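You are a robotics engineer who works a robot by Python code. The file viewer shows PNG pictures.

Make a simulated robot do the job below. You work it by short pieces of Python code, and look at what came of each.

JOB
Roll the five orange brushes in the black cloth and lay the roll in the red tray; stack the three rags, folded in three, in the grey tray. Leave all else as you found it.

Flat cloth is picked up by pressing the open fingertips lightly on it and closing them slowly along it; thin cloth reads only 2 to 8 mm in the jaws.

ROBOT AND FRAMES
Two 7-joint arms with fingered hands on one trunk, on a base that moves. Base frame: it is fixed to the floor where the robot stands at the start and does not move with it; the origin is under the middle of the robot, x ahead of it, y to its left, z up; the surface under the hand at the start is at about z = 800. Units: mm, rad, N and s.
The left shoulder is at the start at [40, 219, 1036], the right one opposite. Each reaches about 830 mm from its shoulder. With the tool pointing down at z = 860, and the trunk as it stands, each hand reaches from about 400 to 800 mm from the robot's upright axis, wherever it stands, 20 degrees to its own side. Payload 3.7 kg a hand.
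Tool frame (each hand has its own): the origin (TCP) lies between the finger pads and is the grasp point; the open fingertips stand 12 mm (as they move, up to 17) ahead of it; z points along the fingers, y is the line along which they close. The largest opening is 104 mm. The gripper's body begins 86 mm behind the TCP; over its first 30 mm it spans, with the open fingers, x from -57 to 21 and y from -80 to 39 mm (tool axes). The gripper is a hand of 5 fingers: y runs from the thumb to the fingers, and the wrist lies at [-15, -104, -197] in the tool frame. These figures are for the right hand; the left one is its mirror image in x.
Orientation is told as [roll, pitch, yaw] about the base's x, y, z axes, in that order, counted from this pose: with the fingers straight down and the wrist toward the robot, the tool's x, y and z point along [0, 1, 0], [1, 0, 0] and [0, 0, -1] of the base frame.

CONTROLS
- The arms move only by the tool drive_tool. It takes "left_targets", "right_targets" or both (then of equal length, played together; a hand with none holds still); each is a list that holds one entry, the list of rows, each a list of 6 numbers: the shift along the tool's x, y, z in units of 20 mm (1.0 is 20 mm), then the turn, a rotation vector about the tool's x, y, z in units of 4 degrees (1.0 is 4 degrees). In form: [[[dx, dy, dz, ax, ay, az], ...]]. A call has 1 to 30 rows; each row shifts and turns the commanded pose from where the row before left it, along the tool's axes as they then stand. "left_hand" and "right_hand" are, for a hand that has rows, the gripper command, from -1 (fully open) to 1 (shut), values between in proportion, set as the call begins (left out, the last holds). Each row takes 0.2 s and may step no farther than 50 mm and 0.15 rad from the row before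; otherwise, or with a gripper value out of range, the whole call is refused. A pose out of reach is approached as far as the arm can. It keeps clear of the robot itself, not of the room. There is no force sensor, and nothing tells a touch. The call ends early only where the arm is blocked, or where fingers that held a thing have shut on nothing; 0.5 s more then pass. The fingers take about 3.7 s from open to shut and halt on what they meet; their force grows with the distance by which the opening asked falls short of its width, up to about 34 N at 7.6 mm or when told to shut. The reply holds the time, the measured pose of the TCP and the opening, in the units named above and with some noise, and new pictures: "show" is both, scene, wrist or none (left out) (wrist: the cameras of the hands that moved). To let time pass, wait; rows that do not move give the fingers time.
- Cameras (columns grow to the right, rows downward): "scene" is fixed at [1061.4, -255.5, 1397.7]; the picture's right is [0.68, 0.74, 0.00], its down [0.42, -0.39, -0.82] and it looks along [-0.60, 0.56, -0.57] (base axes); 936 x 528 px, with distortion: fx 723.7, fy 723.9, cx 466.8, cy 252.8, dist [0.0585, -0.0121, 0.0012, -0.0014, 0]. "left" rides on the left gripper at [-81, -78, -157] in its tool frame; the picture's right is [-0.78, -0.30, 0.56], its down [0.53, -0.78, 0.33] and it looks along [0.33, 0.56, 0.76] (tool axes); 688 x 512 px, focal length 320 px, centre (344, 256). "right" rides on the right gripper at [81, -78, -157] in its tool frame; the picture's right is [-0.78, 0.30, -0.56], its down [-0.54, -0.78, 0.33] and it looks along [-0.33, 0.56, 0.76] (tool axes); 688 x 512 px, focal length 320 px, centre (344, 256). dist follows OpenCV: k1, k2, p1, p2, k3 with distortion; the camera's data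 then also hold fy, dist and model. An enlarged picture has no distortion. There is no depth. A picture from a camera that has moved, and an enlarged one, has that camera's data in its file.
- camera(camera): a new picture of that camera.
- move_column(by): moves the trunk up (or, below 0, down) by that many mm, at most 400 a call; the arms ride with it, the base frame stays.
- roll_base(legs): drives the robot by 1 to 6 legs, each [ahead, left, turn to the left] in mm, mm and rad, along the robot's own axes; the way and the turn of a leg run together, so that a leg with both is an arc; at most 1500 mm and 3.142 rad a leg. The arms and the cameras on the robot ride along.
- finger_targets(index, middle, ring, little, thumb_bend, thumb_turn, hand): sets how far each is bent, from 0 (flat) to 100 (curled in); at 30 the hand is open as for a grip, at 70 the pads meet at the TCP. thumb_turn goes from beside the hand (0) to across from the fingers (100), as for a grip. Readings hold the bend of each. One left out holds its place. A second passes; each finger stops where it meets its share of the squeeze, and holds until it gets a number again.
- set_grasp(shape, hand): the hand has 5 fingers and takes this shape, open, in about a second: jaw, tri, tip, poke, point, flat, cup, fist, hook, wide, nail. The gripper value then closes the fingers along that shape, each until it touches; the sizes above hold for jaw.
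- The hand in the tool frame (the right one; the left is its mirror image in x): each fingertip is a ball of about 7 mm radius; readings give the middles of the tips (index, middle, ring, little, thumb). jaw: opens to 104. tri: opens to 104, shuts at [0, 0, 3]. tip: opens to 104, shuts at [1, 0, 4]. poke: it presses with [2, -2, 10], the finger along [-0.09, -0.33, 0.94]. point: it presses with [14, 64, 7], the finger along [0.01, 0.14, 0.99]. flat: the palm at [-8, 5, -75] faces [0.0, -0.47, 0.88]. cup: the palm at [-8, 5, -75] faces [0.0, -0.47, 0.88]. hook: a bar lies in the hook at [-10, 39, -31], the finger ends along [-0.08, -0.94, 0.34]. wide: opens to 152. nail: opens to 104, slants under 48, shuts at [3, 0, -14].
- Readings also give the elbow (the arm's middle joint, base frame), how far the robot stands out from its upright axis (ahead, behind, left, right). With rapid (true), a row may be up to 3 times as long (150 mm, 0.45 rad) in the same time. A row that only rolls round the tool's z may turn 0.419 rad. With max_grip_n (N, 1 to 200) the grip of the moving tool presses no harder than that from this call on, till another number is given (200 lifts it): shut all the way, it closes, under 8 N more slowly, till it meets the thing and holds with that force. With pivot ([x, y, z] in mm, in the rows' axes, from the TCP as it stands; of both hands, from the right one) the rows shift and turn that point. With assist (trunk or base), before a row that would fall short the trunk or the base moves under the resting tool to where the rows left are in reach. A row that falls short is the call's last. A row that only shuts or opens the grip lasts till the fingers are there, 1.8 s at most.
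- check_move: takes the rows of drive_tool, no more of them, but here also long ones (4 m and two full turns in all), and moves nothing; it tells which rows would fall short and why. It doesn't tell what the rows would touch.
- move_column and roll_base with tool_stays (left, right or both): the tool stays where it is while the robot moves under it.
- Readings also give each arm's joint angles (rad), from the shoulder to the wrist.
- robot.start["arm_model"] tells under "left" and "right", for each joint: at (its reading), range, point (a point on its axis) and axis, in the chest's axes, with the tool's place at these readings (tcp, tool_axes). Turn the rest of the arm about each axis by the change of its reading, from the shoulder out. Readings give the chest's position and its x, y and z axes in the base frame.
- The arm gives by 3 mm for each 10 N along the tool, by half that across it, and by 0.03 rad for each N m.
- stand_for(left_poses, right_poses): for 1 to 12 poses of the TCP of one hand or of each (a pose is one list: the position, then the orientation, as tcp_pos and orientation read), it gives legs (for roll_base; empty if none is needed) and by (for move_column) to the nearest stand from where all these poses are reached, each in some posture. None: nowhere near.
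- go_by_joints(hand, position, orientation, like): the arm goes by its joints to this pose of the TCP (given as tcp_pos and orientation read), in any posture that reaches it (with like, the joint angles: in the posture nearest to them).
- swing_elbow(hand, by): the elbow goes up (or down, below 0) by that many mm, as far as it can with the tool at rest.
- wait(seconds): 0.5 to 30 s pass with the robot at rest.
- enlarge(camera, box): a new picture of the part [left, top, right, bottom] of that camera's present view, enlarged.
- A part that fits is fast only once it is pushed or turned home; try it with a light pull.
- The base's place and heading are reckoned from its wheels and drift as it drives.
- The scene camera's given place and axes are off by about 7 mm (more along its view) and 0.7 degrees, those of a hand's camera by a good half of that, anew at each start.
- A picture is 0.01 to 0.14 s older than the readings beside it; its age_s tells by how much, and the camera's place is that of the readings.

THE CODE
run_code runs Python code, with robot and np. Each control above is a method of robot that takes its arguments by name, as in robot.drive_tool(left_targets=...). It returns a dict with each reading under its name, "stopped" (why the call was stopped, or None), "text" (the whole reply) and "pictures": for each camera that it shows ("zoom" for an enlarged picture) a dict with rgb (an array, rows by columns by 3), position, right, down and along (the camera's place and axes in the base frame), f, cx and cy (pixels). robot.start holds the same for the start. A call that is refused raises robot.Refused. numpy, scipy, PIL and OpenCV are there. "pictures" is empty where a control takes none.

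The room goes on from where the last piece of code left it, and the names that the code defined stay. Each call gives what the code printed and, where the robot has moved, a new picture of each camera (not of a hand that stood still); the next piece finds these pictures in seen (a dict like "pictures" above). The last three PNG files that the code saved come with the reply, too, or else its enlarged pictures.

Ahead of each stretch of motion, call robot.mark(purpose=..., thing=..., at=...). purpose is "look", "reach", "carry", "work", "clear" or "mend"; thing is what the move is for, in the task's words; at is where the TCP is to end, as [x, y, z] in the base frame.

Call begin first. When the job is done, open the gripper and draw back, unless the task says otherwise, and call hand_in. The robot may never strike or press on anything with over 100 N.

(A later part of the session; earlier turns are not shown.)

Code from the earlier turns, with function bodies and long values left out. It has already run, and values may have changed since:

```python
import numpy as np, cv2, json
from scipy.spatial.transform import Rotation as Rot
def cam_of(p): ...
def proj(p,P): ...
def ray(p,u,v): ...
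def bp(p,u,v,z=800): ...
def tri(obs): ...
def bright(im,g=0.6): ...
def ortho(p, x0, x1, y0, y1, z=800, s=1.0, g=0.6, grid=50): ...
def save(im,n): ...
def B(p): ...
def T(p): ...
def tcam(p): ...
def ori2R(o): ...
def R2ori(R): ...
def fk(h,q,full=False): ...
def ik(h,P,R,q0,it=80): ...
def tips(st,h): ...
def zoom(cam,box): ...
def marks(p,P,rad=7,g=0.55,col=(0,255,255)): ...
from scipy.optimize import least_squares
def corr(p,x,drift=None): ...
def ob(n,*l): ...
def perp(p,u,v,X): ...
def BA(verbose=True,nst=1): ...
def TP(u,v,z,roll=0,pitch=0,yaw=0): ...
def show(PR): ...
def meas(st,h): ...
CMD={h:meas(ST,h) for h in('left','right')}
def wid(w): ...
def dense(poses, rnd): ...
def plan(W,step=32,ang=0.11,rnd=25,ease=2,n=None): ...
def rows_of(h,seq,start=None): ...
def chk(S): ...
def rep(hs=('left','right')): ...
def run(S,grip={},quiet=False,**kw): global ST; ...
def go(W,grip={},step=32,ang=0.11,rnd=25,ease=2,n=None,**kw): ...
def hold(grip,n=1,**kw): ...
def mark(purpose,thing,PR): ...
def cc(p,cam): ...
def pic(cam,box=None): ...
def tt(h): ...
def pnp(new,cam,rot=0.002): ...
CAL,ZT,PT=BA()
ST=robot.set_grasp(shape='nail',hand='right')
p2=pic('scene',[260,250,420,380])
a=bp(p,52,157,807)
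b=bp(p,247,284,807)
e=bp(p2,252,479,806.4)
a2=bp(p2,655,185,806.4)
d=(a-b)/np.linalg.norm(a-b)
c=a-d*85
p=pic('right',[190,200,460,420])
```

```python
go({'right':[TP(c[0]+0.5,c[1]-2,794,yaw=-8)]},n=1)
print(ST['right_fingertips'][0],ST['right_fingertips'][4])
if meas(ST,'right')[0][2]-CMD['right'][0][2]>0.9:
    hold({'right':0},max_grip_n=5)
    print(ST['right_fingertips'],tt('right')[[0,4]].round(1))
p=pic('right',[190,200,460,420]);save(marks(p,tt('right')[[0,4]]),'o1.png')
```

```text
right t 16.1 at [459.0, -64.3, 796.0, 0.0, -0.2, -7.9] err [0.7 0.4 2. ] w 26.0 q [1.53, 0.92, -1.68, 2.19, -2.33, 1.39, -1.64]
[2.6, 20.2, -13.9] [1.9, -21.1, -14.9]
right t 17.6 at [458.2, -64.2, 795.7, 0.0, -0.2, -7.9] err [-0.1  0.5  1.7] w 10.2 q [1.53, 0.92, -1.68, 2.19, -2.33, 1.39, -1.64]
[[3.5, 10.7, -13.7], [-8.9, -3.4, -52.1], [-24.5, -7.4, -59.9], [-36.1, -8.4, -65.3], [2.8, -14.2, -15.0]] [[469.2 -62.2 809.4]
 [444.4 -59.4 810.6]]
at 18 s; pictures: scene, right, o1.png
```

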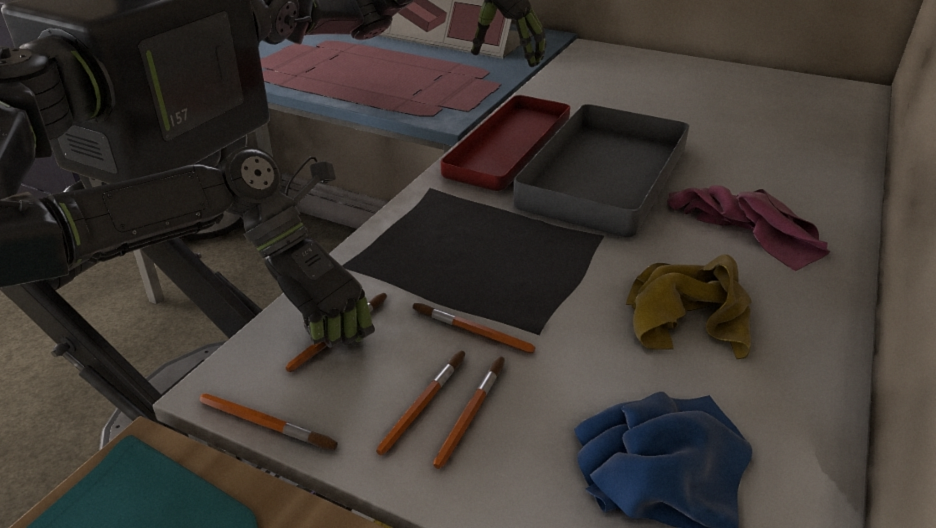

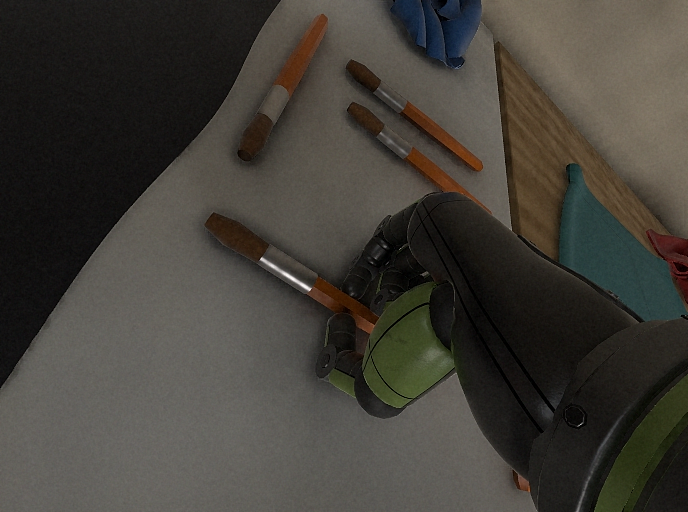

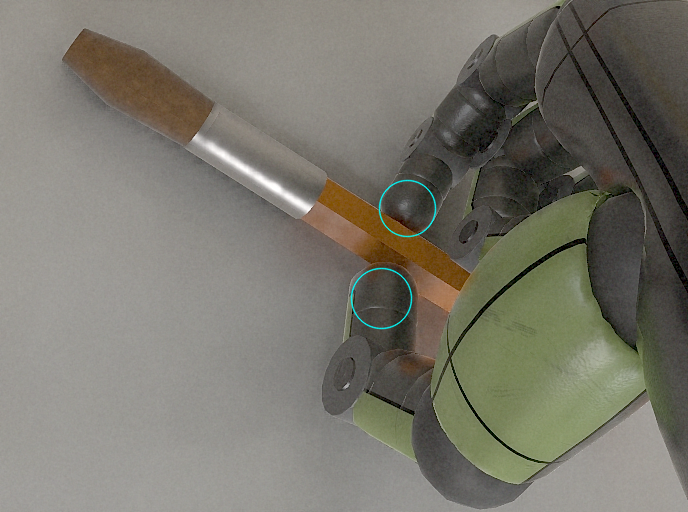

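```python
mark('carry','orange brush',TP(495,177,798))
go({'right':[TP(c[0]+0.5,c[1]-2,830,yaw=-8)]},step=8,ease=0)
print(ST['right_fingertips'],tt('right')[[0,4]].round(1))
p=pic('right',[190,200,460,420]);save(marks(p,tt('right')[[0,4]]),'o1.png')
p2=pic('scene',[260,250,420,380]);save(marks(p2,tt('right')[[0,4]]),'o2.png')
```

```text
right t 19.1 at [458.2, -64.6, 830.0, -0.1, 0.0, -7.9] err [-0.1  0.   0. ] w 6.5 q [1.59, 0.92, -1.63, 2.2, -2.23, 1.44, -1.68]
[[3.0, 8.5, -13.1], [-8.9, -3.3, -56.5], [-24.8, -5.2, -64.2], [-37.9, -5.6, -68.9], [1.9, -13.6, -15.1]] [[467.1 -62.8 843.1]
 [445.  -60.8 845.1]]
at 19 s; pictures: scene, right, o1.png, o2.png
```

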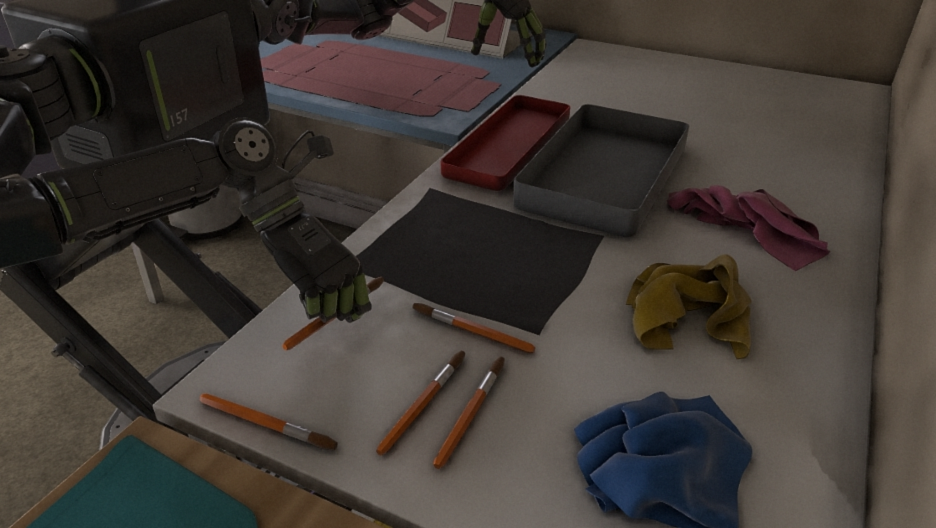

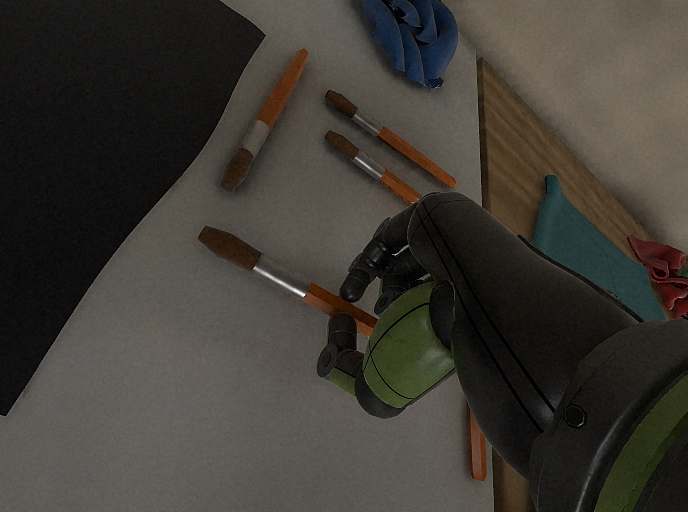

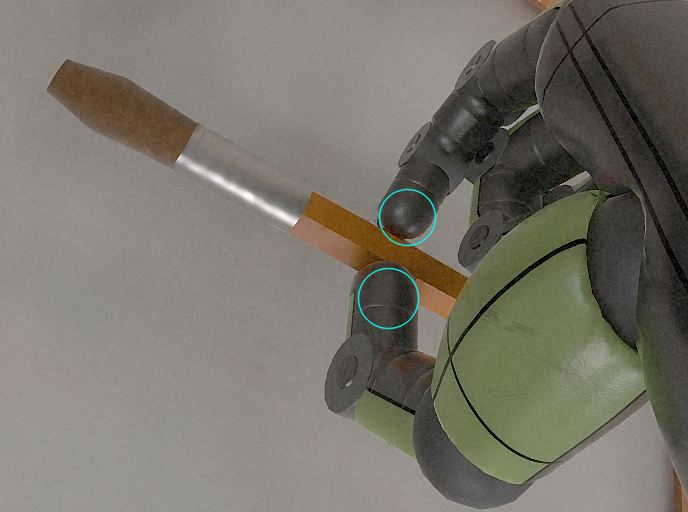

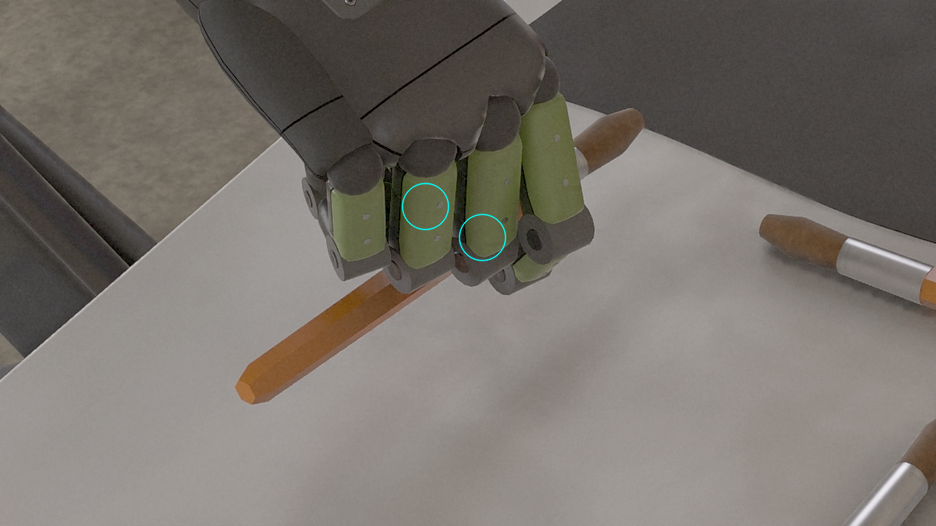

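```python
def tool_of(h,X):
    P,R=meas(ST,h);return R.T@(B(X)-P)
def brush_in_hand(tipobs,endobs,L=173):
    A,e=tri(tipobs);o,d=ray(*endobs)
    t0=np.dot(A-o,d);h2=L*L-np.sum((o+t0*d-A)**2);cands=[o+(t0+s*np.sqrt(max(h2,0)))*d for s in(1,-1)]
    E=min(cands,key=lambda x:abs(x[2]-A[2]));print('tip',A.round(1),e,'end',E.round(1),'tool',tool_of('right',A).round(1),tool_of('right',E).round(1))
    return tool_of('right',A),tool_of('right',E)
tA,tE=brush_in_hand([(p,57,76),(p2,638,120)],(p2,245,390))
print(tool_of('right',bp(p,303,211,840)))
S=plan({'right':[TP(470,0,845,yaw=-4),TP(502,174,835,yaw=0)]},rnd=60);print(chk(S)['text'])
```

```text
tip [467.4  21.8 831.1] [0.6, 0.6] end [ 448.5 -149.7  843.5] tool [86.9 -2.8 -1.3] [-85.6   2.  -13.3]
[ 27.30298365  -3.53087984 -10.05462604]
every row is in reach
right fingertips at the last pose, as now bent (base frame): [[419.0, 341.0, 848.0], [412.0, 326.0, 892.0], [416.0, 310.0, 899.0], [419.0, 298.0, 904.0], [398.0, 332.0, 850.0]]
at 19 s; pictures: scene
```

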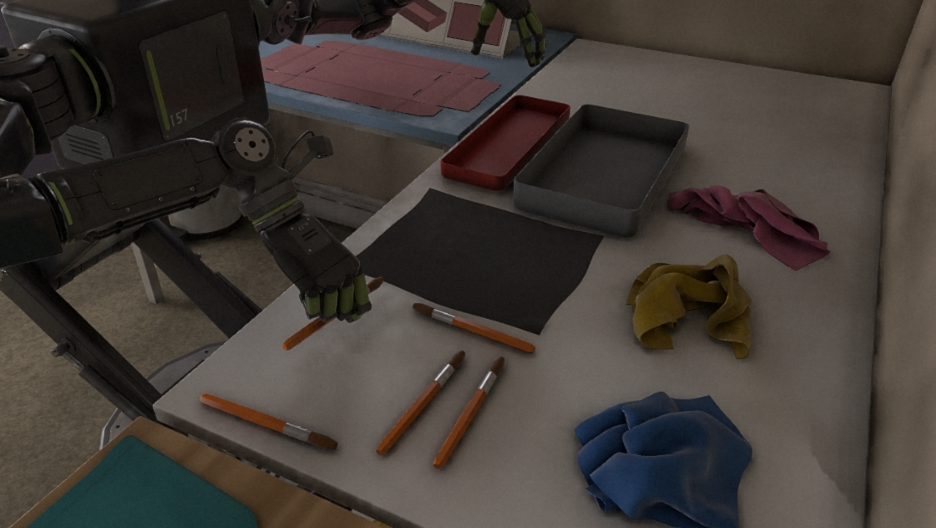

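```python
mark('carry','orange brush',TP(500,176,801))
go({'right':[TP(470,-10,845,yaw=-4),TP(500,176,835,yaw=1.5),TP(500,176,801,yaw=1.5)]},step=24,rnd=30,ease=3)
print(ST['right_fingertips'])
p=pic('right');save(ortho(p,350,700,20,340,z=807,s=2.2,g=0.45),'o1.png')
p2=pic('scene',[340,170,610,340]);save(marks(p2,tt('right')[[0,4]],g=0.45),'o2.png')
```

```text
right t 22.6 at [500.9, 176.4, 801.2, -0.1, 0.0, 1.5] err [0.9 0.4 0.2] w 6.5 q [1.54, 0.17, -1.66, 1.67, -2.26, 1.44, -1.59]
[[3.0, 8.5, -13.1], [-8.9, -3.3, -56.5], [-24.8, -5.2, -64.2], [-37.9, -5.6, -68.9], [1.9, -13.6, -15.1]]
at 23 s; pictures: scene, right, o1.png, o2.png
```

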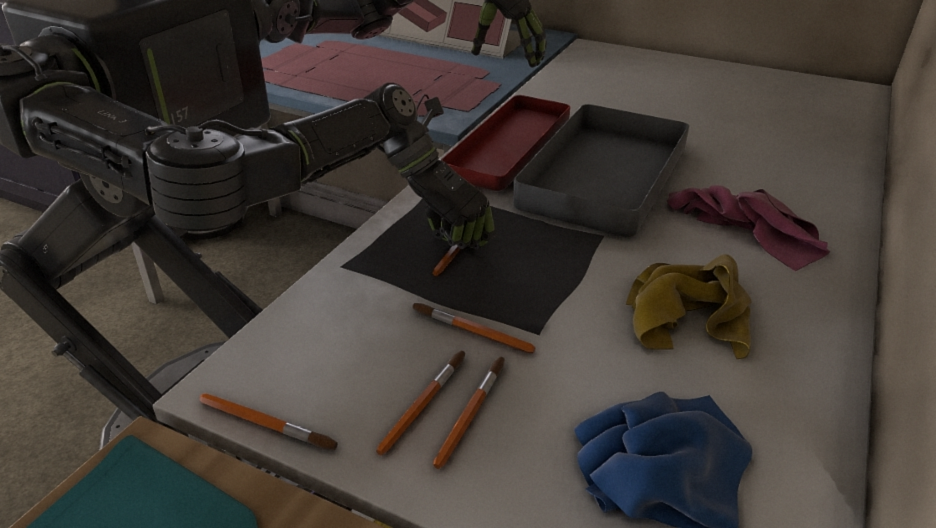

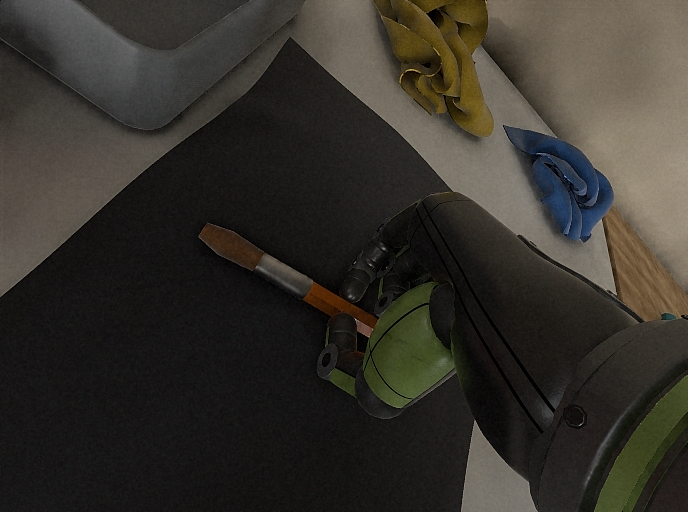

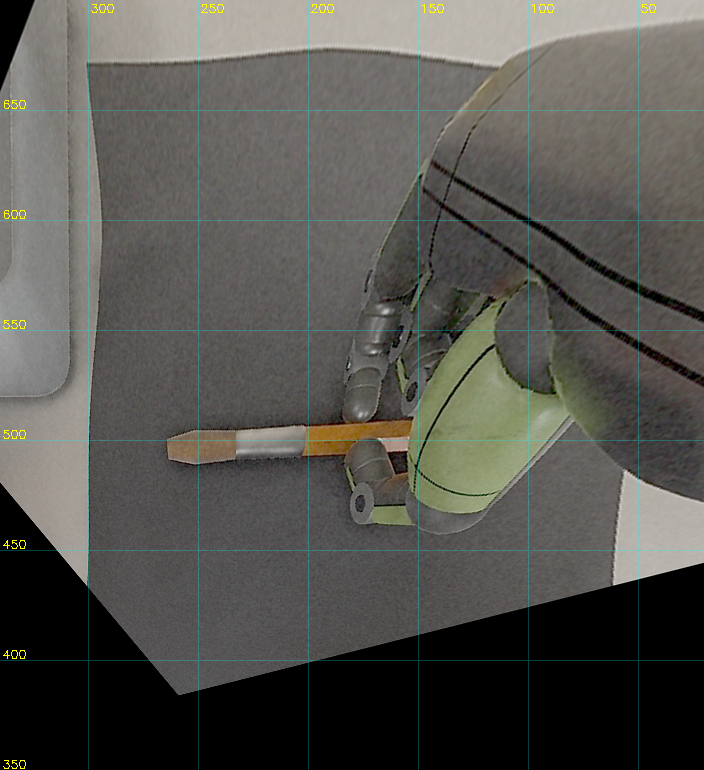

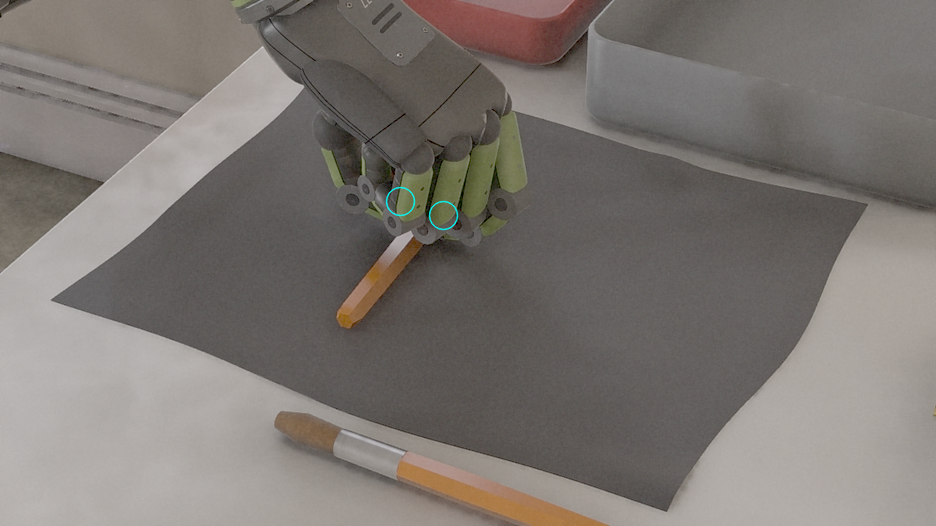

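```python
def brush_pose(n,flip=False,off=4):
    a,e=T(PT[n+'t']),T(PT[n+'e']);d=(a-e)/np.linalg.norm(a-e);c=(a+e)/2+d*off
    x=-d if flip else d;yaw=np.degrees(np.arctan2(-x[0],x[1]));y=np.array([x[1],-x[0],0])
    c=c-2.5*x+0.5*y
    return c[0],c[1],yaw
mark('clear','orange brush',TP(500,176,835))
go({'right':[TP(500,176,800.5,yaw=0)]},{'right':26},n=4,max_grip_n=200)
u,v,yw=brush_pose('C');print(u,v,yw)
mark('reach','orange brush',TP(u,v,794))
go({'right':[TP(500,176,845,yaw=0),TP(u,v,845,yaw=yw),TP(u,v,794,yaw=yw)]},step=32,rnd=30,ease=3)
p=pic('right',[190,200,460,420]);save(marks(p,tt('right')[[0,4]]),'o1.png')
p2=pic('scene',[340,170,610,340]);save(ortho(p2,350,700,20,340,z=808,s=2.2,g=0.45),'o2.png')
```

```text
right t 24.0 at [500.4, 176.5, 800.1, -0.2, 0.1, 0.3] err [ 0.4  0.5 -0.4] w 26.7 q [1.54, 0.16, -1.66, 1.67, -2.26, 1.46, -1.57]
608.7243251325068 -114.31971393312334 -1.9742346350497335
right t 27.5 at [610.0, -114.5, 796.3, 0.2, -0.1, -2.1] err [ 1.3 -0.1  2.3] w 26.7 q [1.51, 0.79, -1.62, 1.54, -2.12, 1.04, -2.2]
at 28 s; pictures: scene, right, o1.png, o2.png
```

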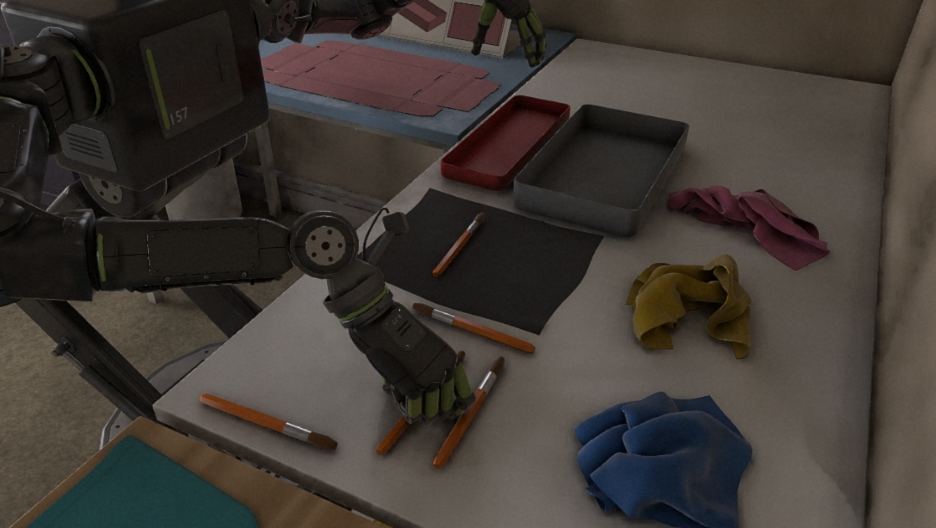

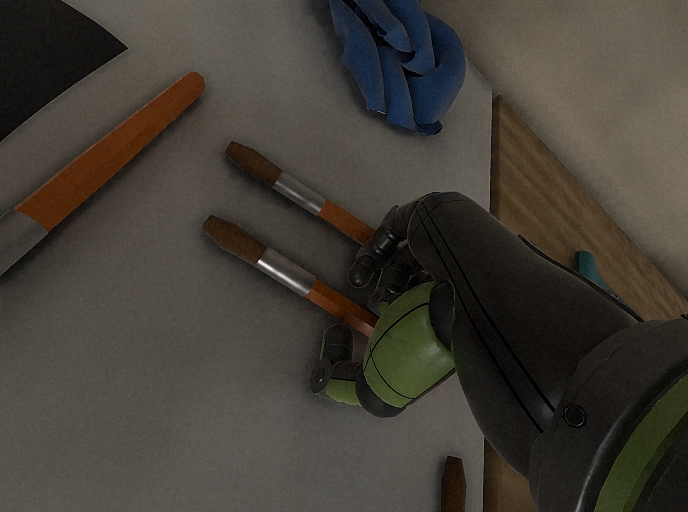

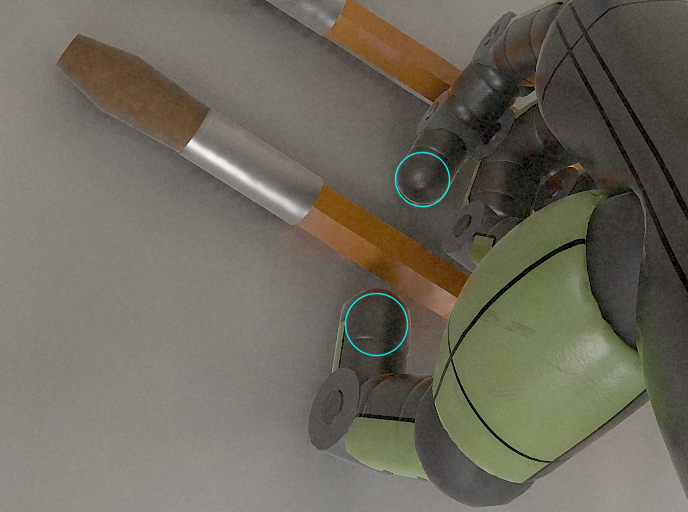

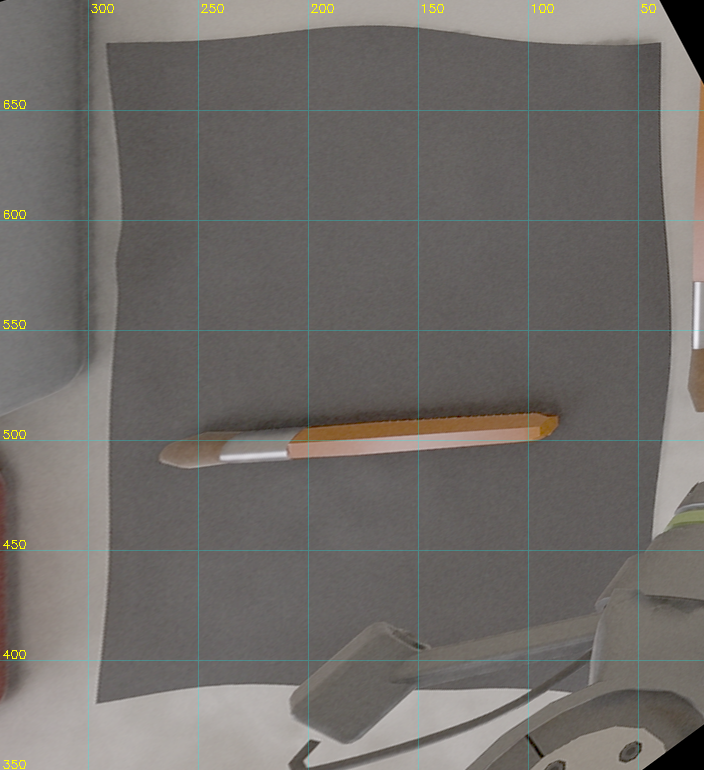

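```python
hold({'right':0},max_grip_n=5)
mark('carry','orange brush',TP(466,178,802))
go({'right':[TP(u,v,826,yaw=yw)]},step=8,ease=0)
print(ST['right_fingertips'][0],ST['right_fingertips'][4])
go({'right':[TP(u-20,v+40,850,yaw=0),TP(466,178,850,yaw=-1),TP(466,178,822,yaw=-1)]},step=26,rnd=30,ease=3)
p=pic('right',[170,170,460,400]);save(marks(p,tt('right')[[0,4]],g=0.45),'o1.png')
p2=pic('scene',[380,170,560,300]);save(marks(p2,tt('right')[[0,4]],g=0.45),'o2.png')
```

```text
right t 29.4 at [609.6, -114.2, 796.1, 0.2, -0.1, -2.1] err [0.9 0.1 2.1] w 10.8 q [1.51, 0.79, -1.62, 1.54, -2.12, 1.04, -2.19]
right t 30.8 at [609.4, -114.8, 826.4, 0.1, 0.1, -2.0] err [ 0.6 -0.5  0.4] w 6.2 q [1.56, 0.8, -1.6, 1.55, -2.07, 1.1, -2.23]
[3.8, 7.6, -12.9] [2.6, -15.0, -14.4]
right t 34.7 at [466.8, 177.8, 822.4, 0.0, 0.2, -0.8] err [ 0.8 -0.2  0.4] w 6.2 q [1.57, 0.17, -1.62, 1.79, -2.23, 1.57, -1.48]
at 35 s; pictures: scene, right, o1.png, o2.png
```

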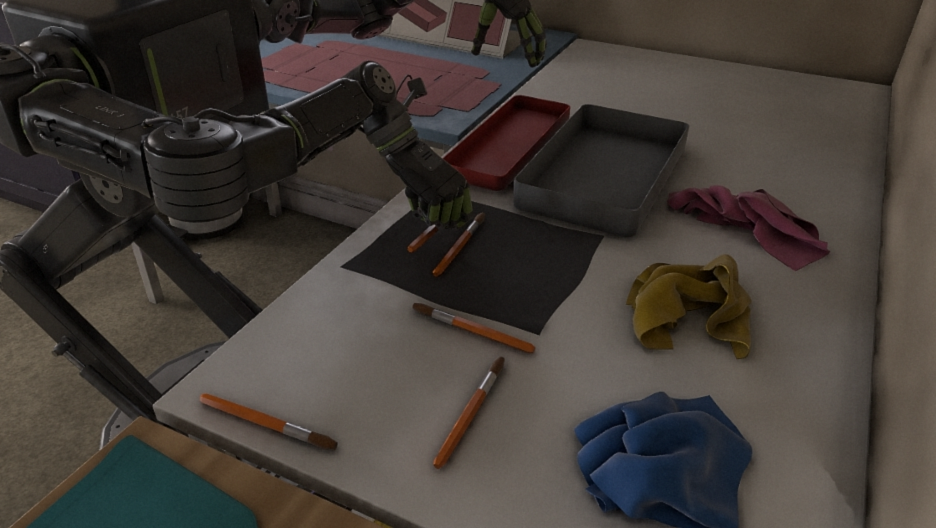

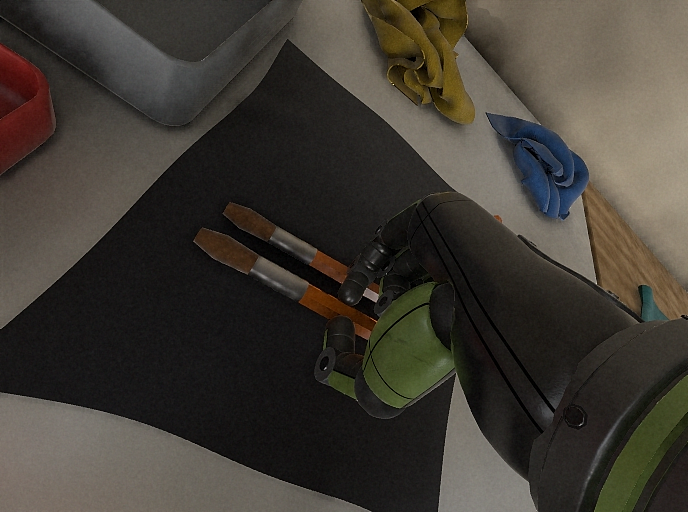

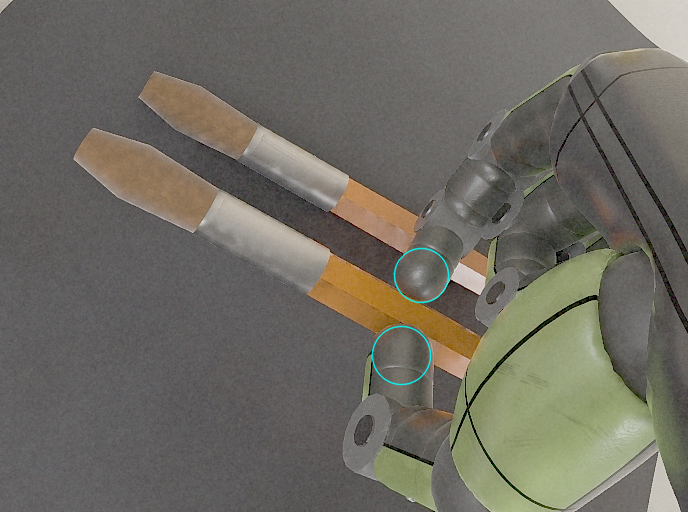

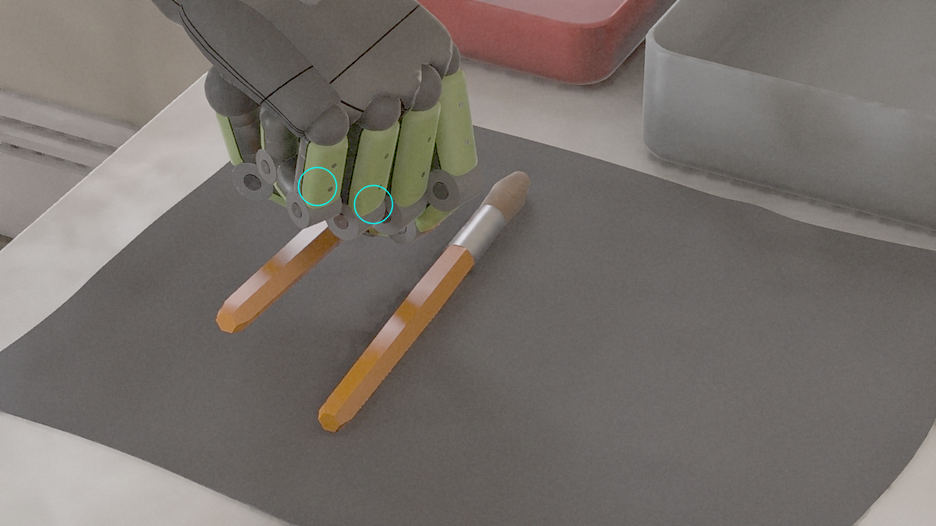

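```python
P1=[bp(p,147,84,809),bp(p,248,142,809),bp(p,340,193,809),bp(p2,329,421,809),bp(p2,522,178,809)]
print(np.round(P1,1),[round(np.linalg.norm(x-P1[0]),1) for x in P1])
print(tri([(p,147,84),(p2,522,178)]))
def fit_brush(obs,c0):
    def f(x):
        d=Rot.from_euler('zx',[x[3],x[4]]).apply([0,1,0]);c=x[:3]
        return np.concatenate([perp(q,u,v,c+d*(86.5-s)) for q,u,v,s in obs]+[[x[4]/0.2]])
    s=least_squares(f,np.r_[c0,0,0]);x=s.x
    print('centre',x[:3].round(1),'yaw,tilt',np.degrees(x[3:]).round(1),'cost',round(s.cost,2),'tool',tool_of('right',x[:3]).round(1));return x
x=fit_brush([(p,84,144,0),(p,208,211,32),(p,319,272,63),(p2,227,322,173)],[466,178,830])
```

```text
[[494.6 262.5 809. ]
 [496.4 232.4 809. ]
 [498.7 201.9 809. ]
 [507.2  90.  809. ]
 [495.6 261.8 809. ]] [np.float64(0.0), np.float64(30.2), np.float64(60.8), np.float64(173.0), np.float64(1.2)]
(array([495.12534905, 262.63359318, 808.3574723 ]), [0.1, 0.1])
centre [466.2 180.  825.7] yaw,tilt [-0.2 -5.4] cost 0.16 tool [ 2.2 -0.6 -3.3]
at 35 s; pictures: none, as the robot has not moved
```

```python
x=fit_brush([(p,84,144,0),(p,208,211,30.3),(p,319,272,60.8),(p2,227,322,173)],[466,178,830])
```

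```text
centre [464.6 179.2 829.9] yaw,tilt [ 1.2 -3.2] cost 0.12 tool [ 1.4 -2.2 -7.5]
at 35 s; pictures: none, as the robot has not moved
```

```python
go({'right':[TP(469,175.5,801.5,yaw=0.5)]},step=12,ease=1)
mark('clear','orange brush',TP(468,176,835))
hold({'right':17},max_grip_n=200)
u,v,yw=brush_pose('D',off=6);print(u,v,yw)
mark('reach','orange brush',TP(u,v,794))
S=plan({'right':[TP(469,175.5,850,yaw=0),TP(u-1,v,850,yaw=yw),TP(u-1,v,794,yaw=yw)]},step=32,rnd=30,ease=3)
run(S,{'right':26})
p=pic('right',[190,200,460,420]);save(marks(p,tt('right')[[0,4]]),'o1.png')
p2=pic('scene',[340,170,610,340]);save(ortho(p2,350,700,20,340,z=808,s=2.2,g=0.45),'o2.png')
```

```text
right t 35.6 at [469.8, 175.6, 806.4, 0.3, -0.6, 0.5] err [0.8 0.1 4.9] w 6.2 q [1.54, 0.18, -1.66, 1.79, -2.28, 1.52, -1.49]
right t 36.8 at [469.7, 175.7, 801.9, 0.1, -0.2, 0.5] err [0.7 0.2 0.4] w 14.3 q [1.54, 0.18, -1.66, 1.79, -2.27, 1.52, -1.49]
661.8810247578028 -99.78745621317931 2.8398902224733398
right t 40.8 at [662.3, -99.5, 795.8, -0.1, -0.2, 2.8] err [1.4 0.3 1.8] w 27.0 q [1.49, 0.64, -1.59, 1.24, -2.01, 0.96, -2.44]
at 41 s; pictures: scene, right, o1.png, o2.png
```

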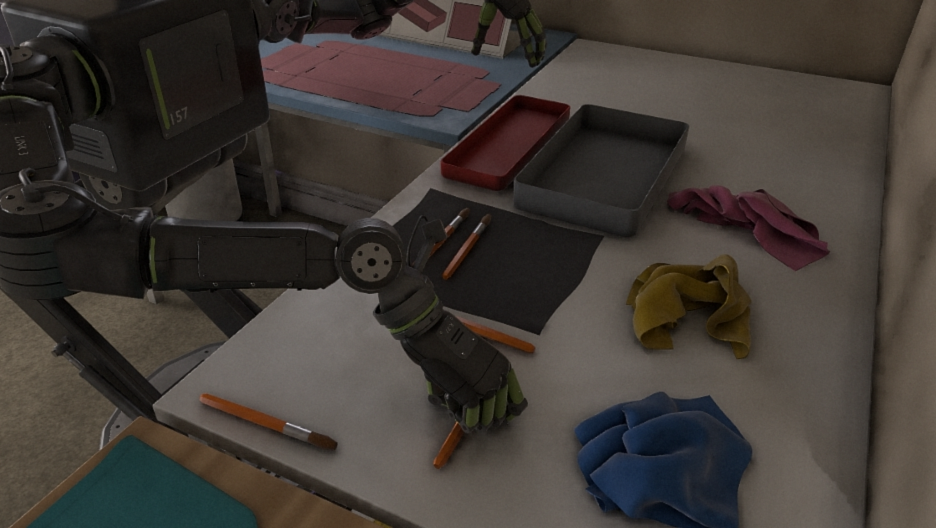

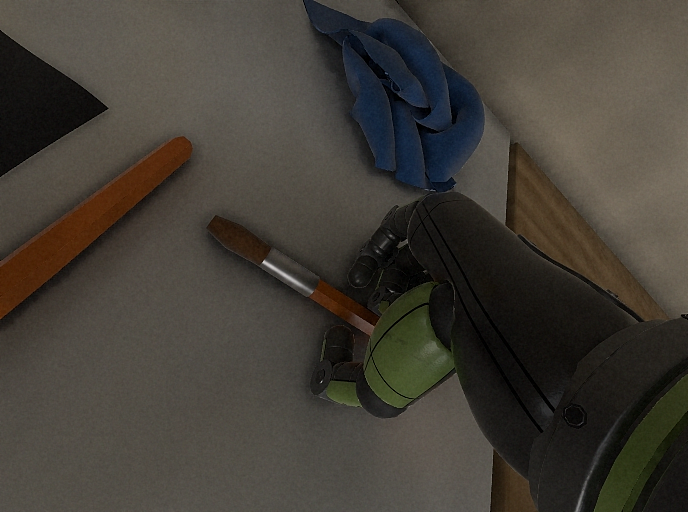

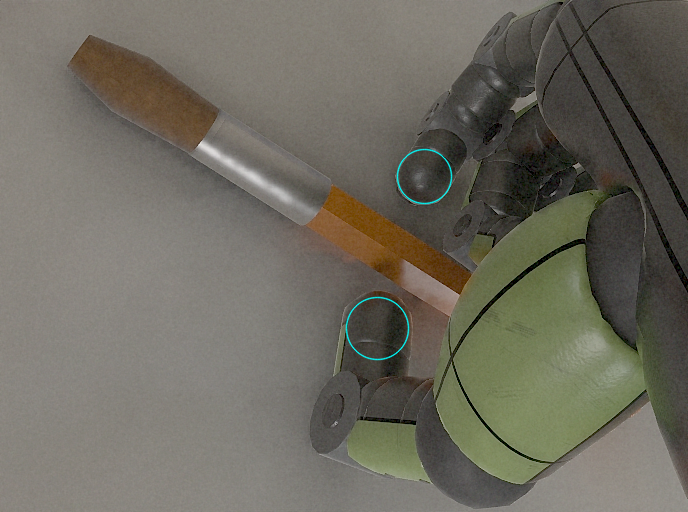

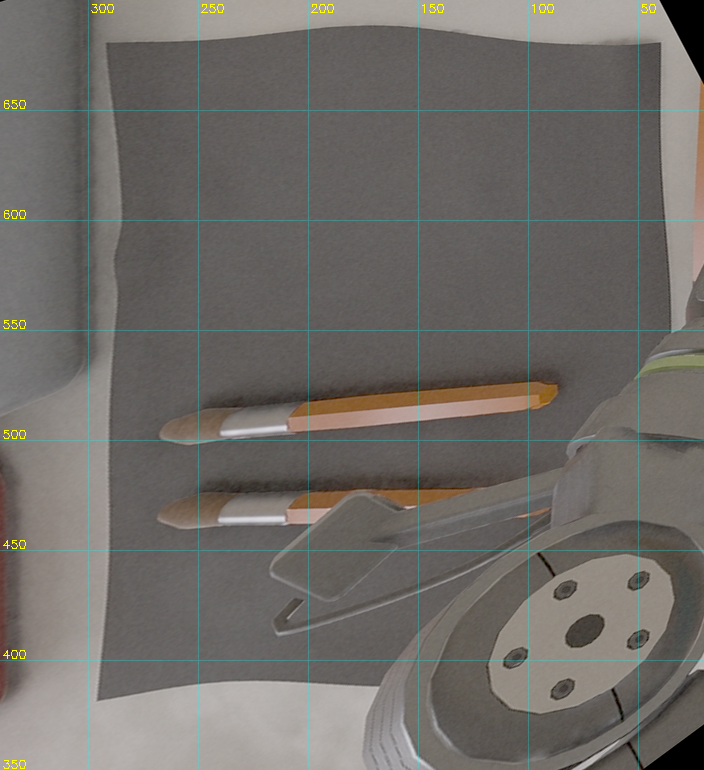

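```python
hold({'right':0},max_grip_n=5)
mark('carry','orange brush',TP(485,174,809))
go({'right':[TP(u-1,v,826,yaw=yw)]},step=8,ease=0)
go({'right':[TP(u-30,v+40,850,yaw=2),TP(486,174,850,yaw=1.5),TP(486,174,822,yaw=1.5)]},step=26,rnd=30,ease=3)
p=pic('right',[170,170,460,400]);save(marks(p,tt('right')[[0,4]],g=0.45),'o1.png')
p2=pic('scene',[380,170,560,300]);save(marks(p2,tt('right')[[0,4]],g=0.45),'o2.png')
```

```text
right t 42.7 at [662.0, -98.9, 795.6, 0.0, -0.3, 2.9] err [1.1 0.9 1.6] w 10.8 q [1.49, 0.64, -1.59, 1.25, -2.01, 0.96, -2.44]
right t 44.8 at [661.1, -99.6, 825.6, -0.1, -0.1, 2.9] err [ 0.2  0.2 -0.4] w 8.4 q [1.54, 0.65, -1.57, 1.26, -1.98, 1.01, -2.46]
right t 48.8 at [486.1, 174.3, 821.9, 0.2, 0.1, 1.6] err [ 0.1  0.3 -0.1] w 8.7 q [1.57, 0.19, -1.63, 1.74, -2.23, 1.49, -1.57]
at 49 s; pictures: scene, right, o1.png, o2.png
```

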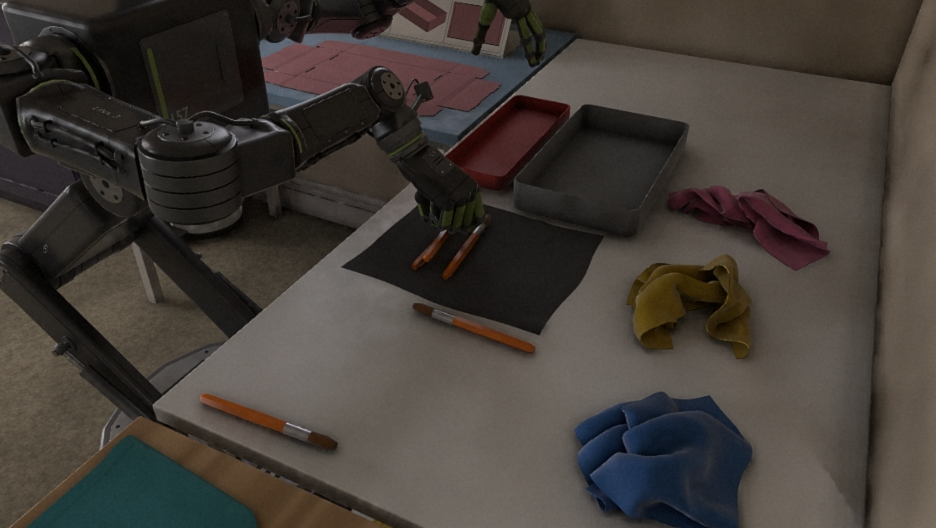

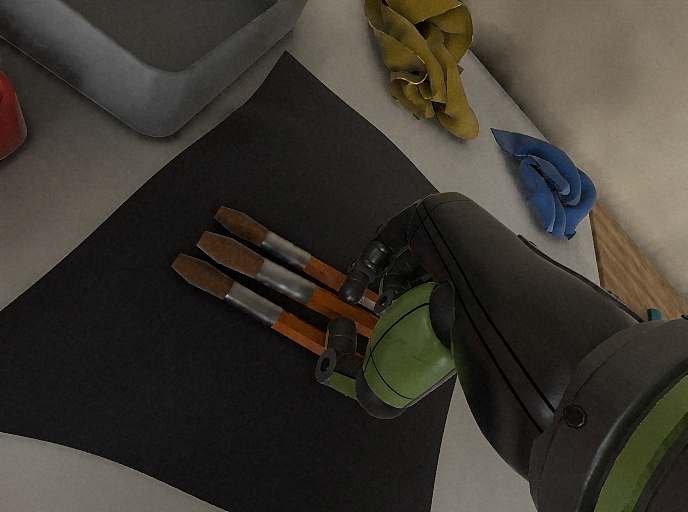

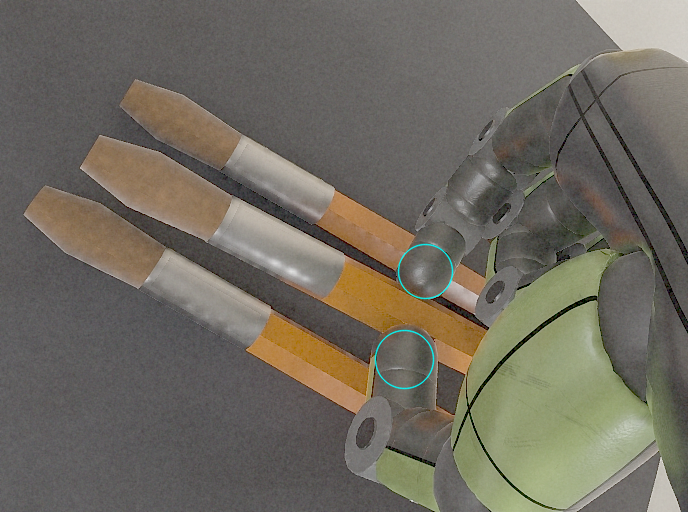

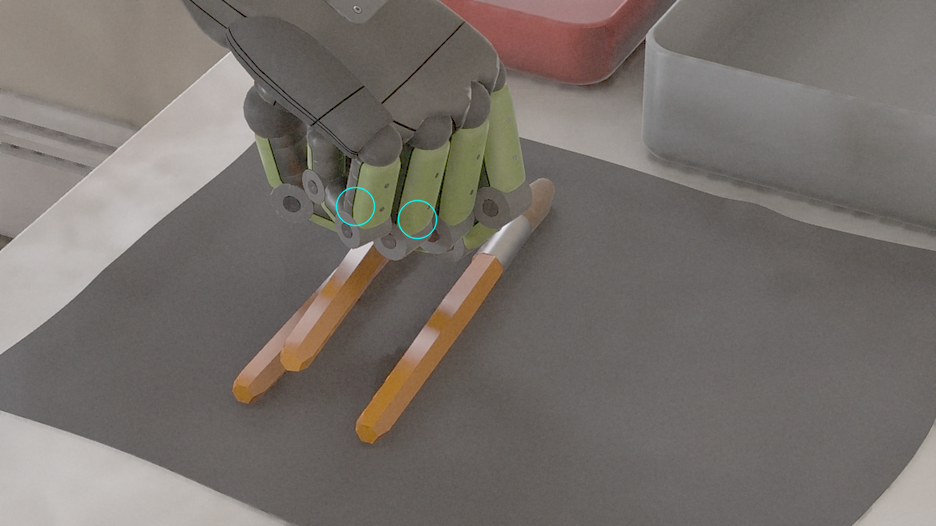

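```python
x=fit_brush([(p,90,153,0),(p,220,219,30.3),(p,334,278,60.8),(p2,293,361,173)],[486,176,830])
print('b2',bp(p,34,200,808.4).round(1),bp(p2,243,394,808.4).round(1),'b1',bp(p,128,93,808.4).round(1),bp(p2,367,433,808.4).round(1))
for n in 'BE':
    for fl in (False,True):
        u_,v_,yw_=brush_pose(n,fl,6)
        S=plan({'right':[TP(485,174,850),TP(u_,v_,850,yaw=yw_),TP(u_,v_,794,yaw=yw_)]})
        print(n,fl,round(u_),round(v_),round(yw_),len(S['right']),chk(S)['text'][:300])
```

```text
centre [484.  173.5 832.5] yaw,tilt [7.3 1. ] cost 0.17 tool [ -0.8  -2.2 -10.6]
b2 [468.1 263.9 808.4] [473.1  90.6 808.4] b1 [505.1 262.6 808.4] [521.5  90.7 808.4]
B False 596 18 89 18 right hand would fall short: row 10, 11, 12, 13, 14, 15, 16 (row 10: joint 7 at its end (1 is at the shoulder); short by 3.0 mm and 0.035 rad; another posture of the arm reaches the last pose; with assist the robot looks for a place from which the rows are in reach)
right fingertips at the last pose
B True 591 17 -91 19 every row is in reach
right fingertips at the last pose, as now bent (base frame): [[556.0, 212.0, 808.0], [542.0, 218.0, 851.0], [525.0, 215.0, 858.0], [513.0, 212.0, 863.0], [547.0, 234.0, 809.0]]
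E False 479 -220 -86 18 every row is in reach
right fingertips at the last pose, as now bent (base frame): [[532.0, -48.0, 808.0], [517.0, -44.0, 851.0], [501.0, -48.0, 858.0], [489.0, -52.0, 863.0], [521.0, -27.0, 809.0]]
E True 484 -219 94 19 right hand would fall short: row 10, 11, 12, 13, 14, 15, 16, 17 (row 10: joint 7 at its end (1 is at the shoulder); short by 16.0 mm and 0.07 rad; another posture of the arm reaches the last pose; with assist the robot looks for a place from which the rows are in reach)
right fingertips at the last
at 49 s; pictures: scene
```

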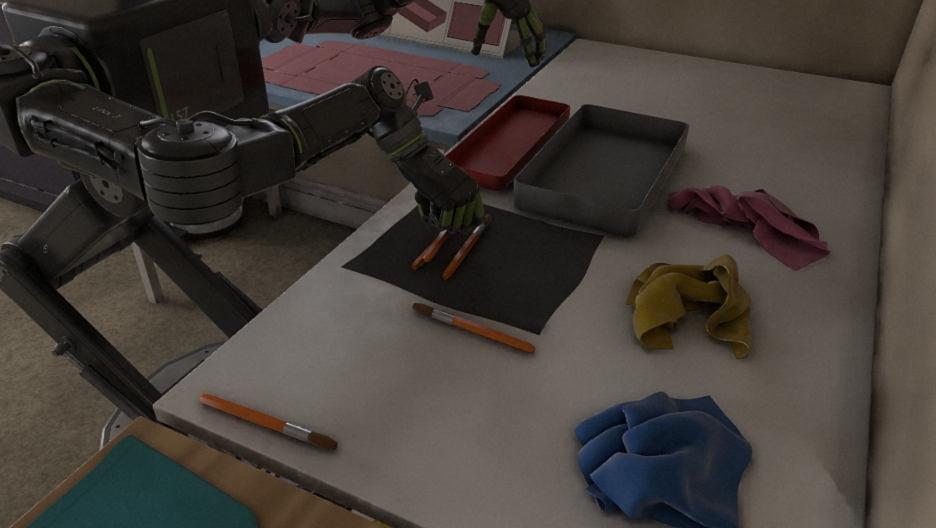

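```python
go({'right':[TP(488.5,177.5,808.5,yaw=-2.7)]},step=10,ease=1)
mark('clear','orange brush',TP(488,177,835))
hold({'right':19},max_grip_n=200)
u,v,yw=brush_pose('E',off=5);print(u,v,yw)
mark('reach','orange brush',TP(u,v,794))
S=plan({'right':[TP(488,177,855,yaw=-3),TP(u,v,855,yaw=yw),TP(u,v,812,yaw=yw)]},step=34,ang=0.13,rnd=30,ease=3)
run(S,{'right':26})
p=pic('right',[190,200,460,420]);save(marks(p,np.vstack([tt('right')[[0,4]],T(PT['Et'])])),'o1.png')
p2=pic('scene',[340,170,610,340]);save(ortho(p2,350,700,20,340,z=808,s=2.2,g=0.45),'o2.png')
```

```text
right t 49.9 at [488.6, 177.5, 808.6, 0.1, 0.3, -2.8] err [0.1 0.  0.1] w 8.1 q [1.55, 0.15, -1.64, 1.7, -2.25, 1.52, -1.5]
right t 51.2 at [488.3, 177.7, 808.5, 0.1, 0.3, -2.7] err [-0.2  0.2  0. ] w 20.5 q [1.55, 0.15, -1.64, 1.7, -2.25, 1.52, -1.51]
478.1149086833351 -220.0738686450495 -86.28816461779425
right t 55.8 at [477.8, -220.4, 811.8, -0.1, 0.1, -86.2] err [-0.3 -0.3 -0.2] w 27.3 q [1.82, 0.84, -2.0, 1.78, -1.89, 1.78, -0.75]
at 56 s; pictures: scene, right, o1.png, o2.png
```

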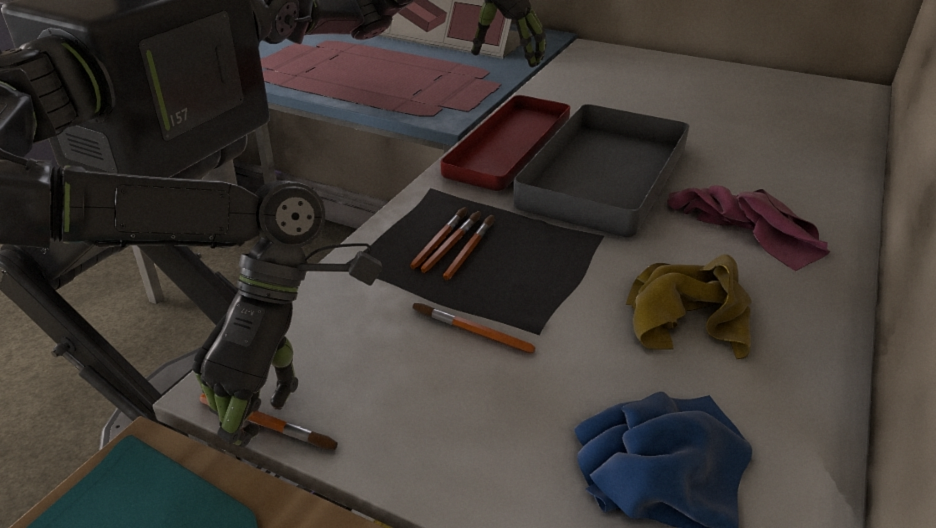

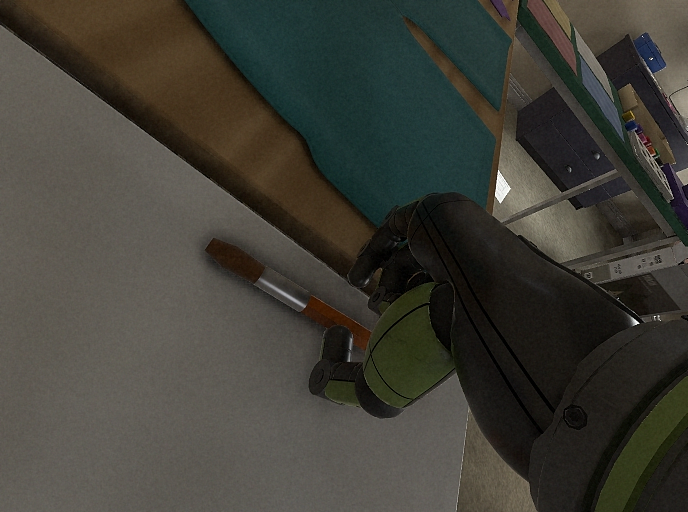

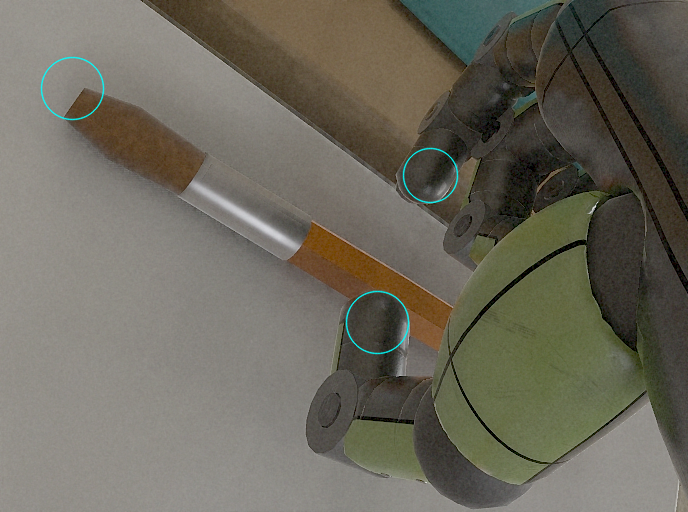

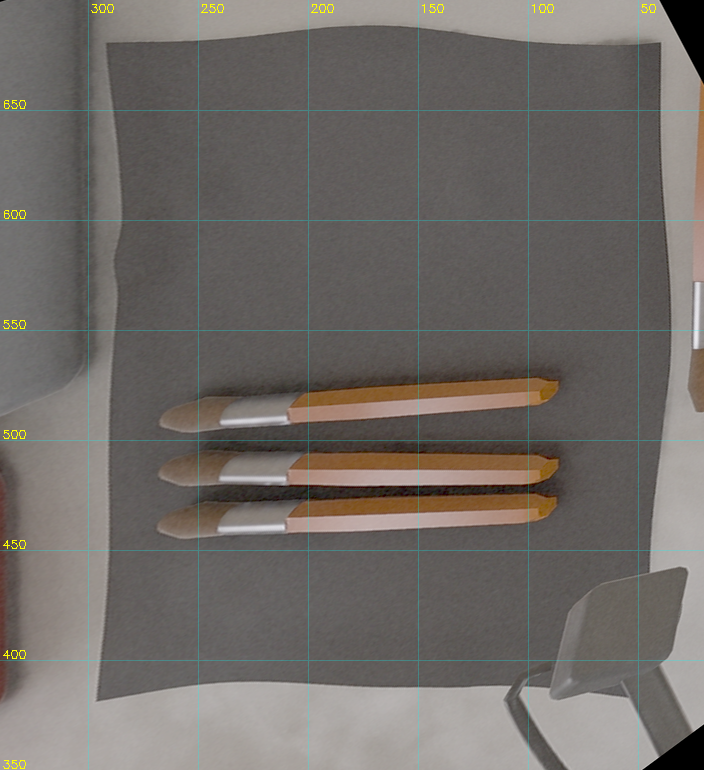

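```python
x=fit_brush([(p,75,105,0),(p,195,172,30.3),(p,300,240,60.8)],[475,-220,807])
for zz in (807.4,): print(bp(p,75,105,zz).round(1),bp(p,195,172,zz).round(1),bp(p,300,240,zz).round(1))
a=bp(p,75,105,807.4);print(a-T(PT['Et']))
dv=(a-T(PT['Et']))[1];du=(a-T(PT['Et']))[0]
u+=du;v+=dv
go({'right':[TP(u,v,793.5,yaw=yw)]},step=10,ease=1)
```

```text
centre [ 472.6 -216.3  808.7] yaw,tilt [-86.2  -0.1] cost 0.35 tool [-5.  -4.5  3.2]
[ 558.8 -210.8  807.4] [ 528.7 -213.9  807.4] [ 497.8 -214.8  807.4]
[-2.87888959  3.37024819  0.86178772]
right t 56.9 at [476.0, -216.8, 796.2, 0.2, -0.1, -86.3] err [ 0.7 -0.1  2.7] w 28.2 q [1.79, 0.83, -2.01, 1.78, -1.91, 1.76, -0.72]
at 57 s; pictures: scene, right
```

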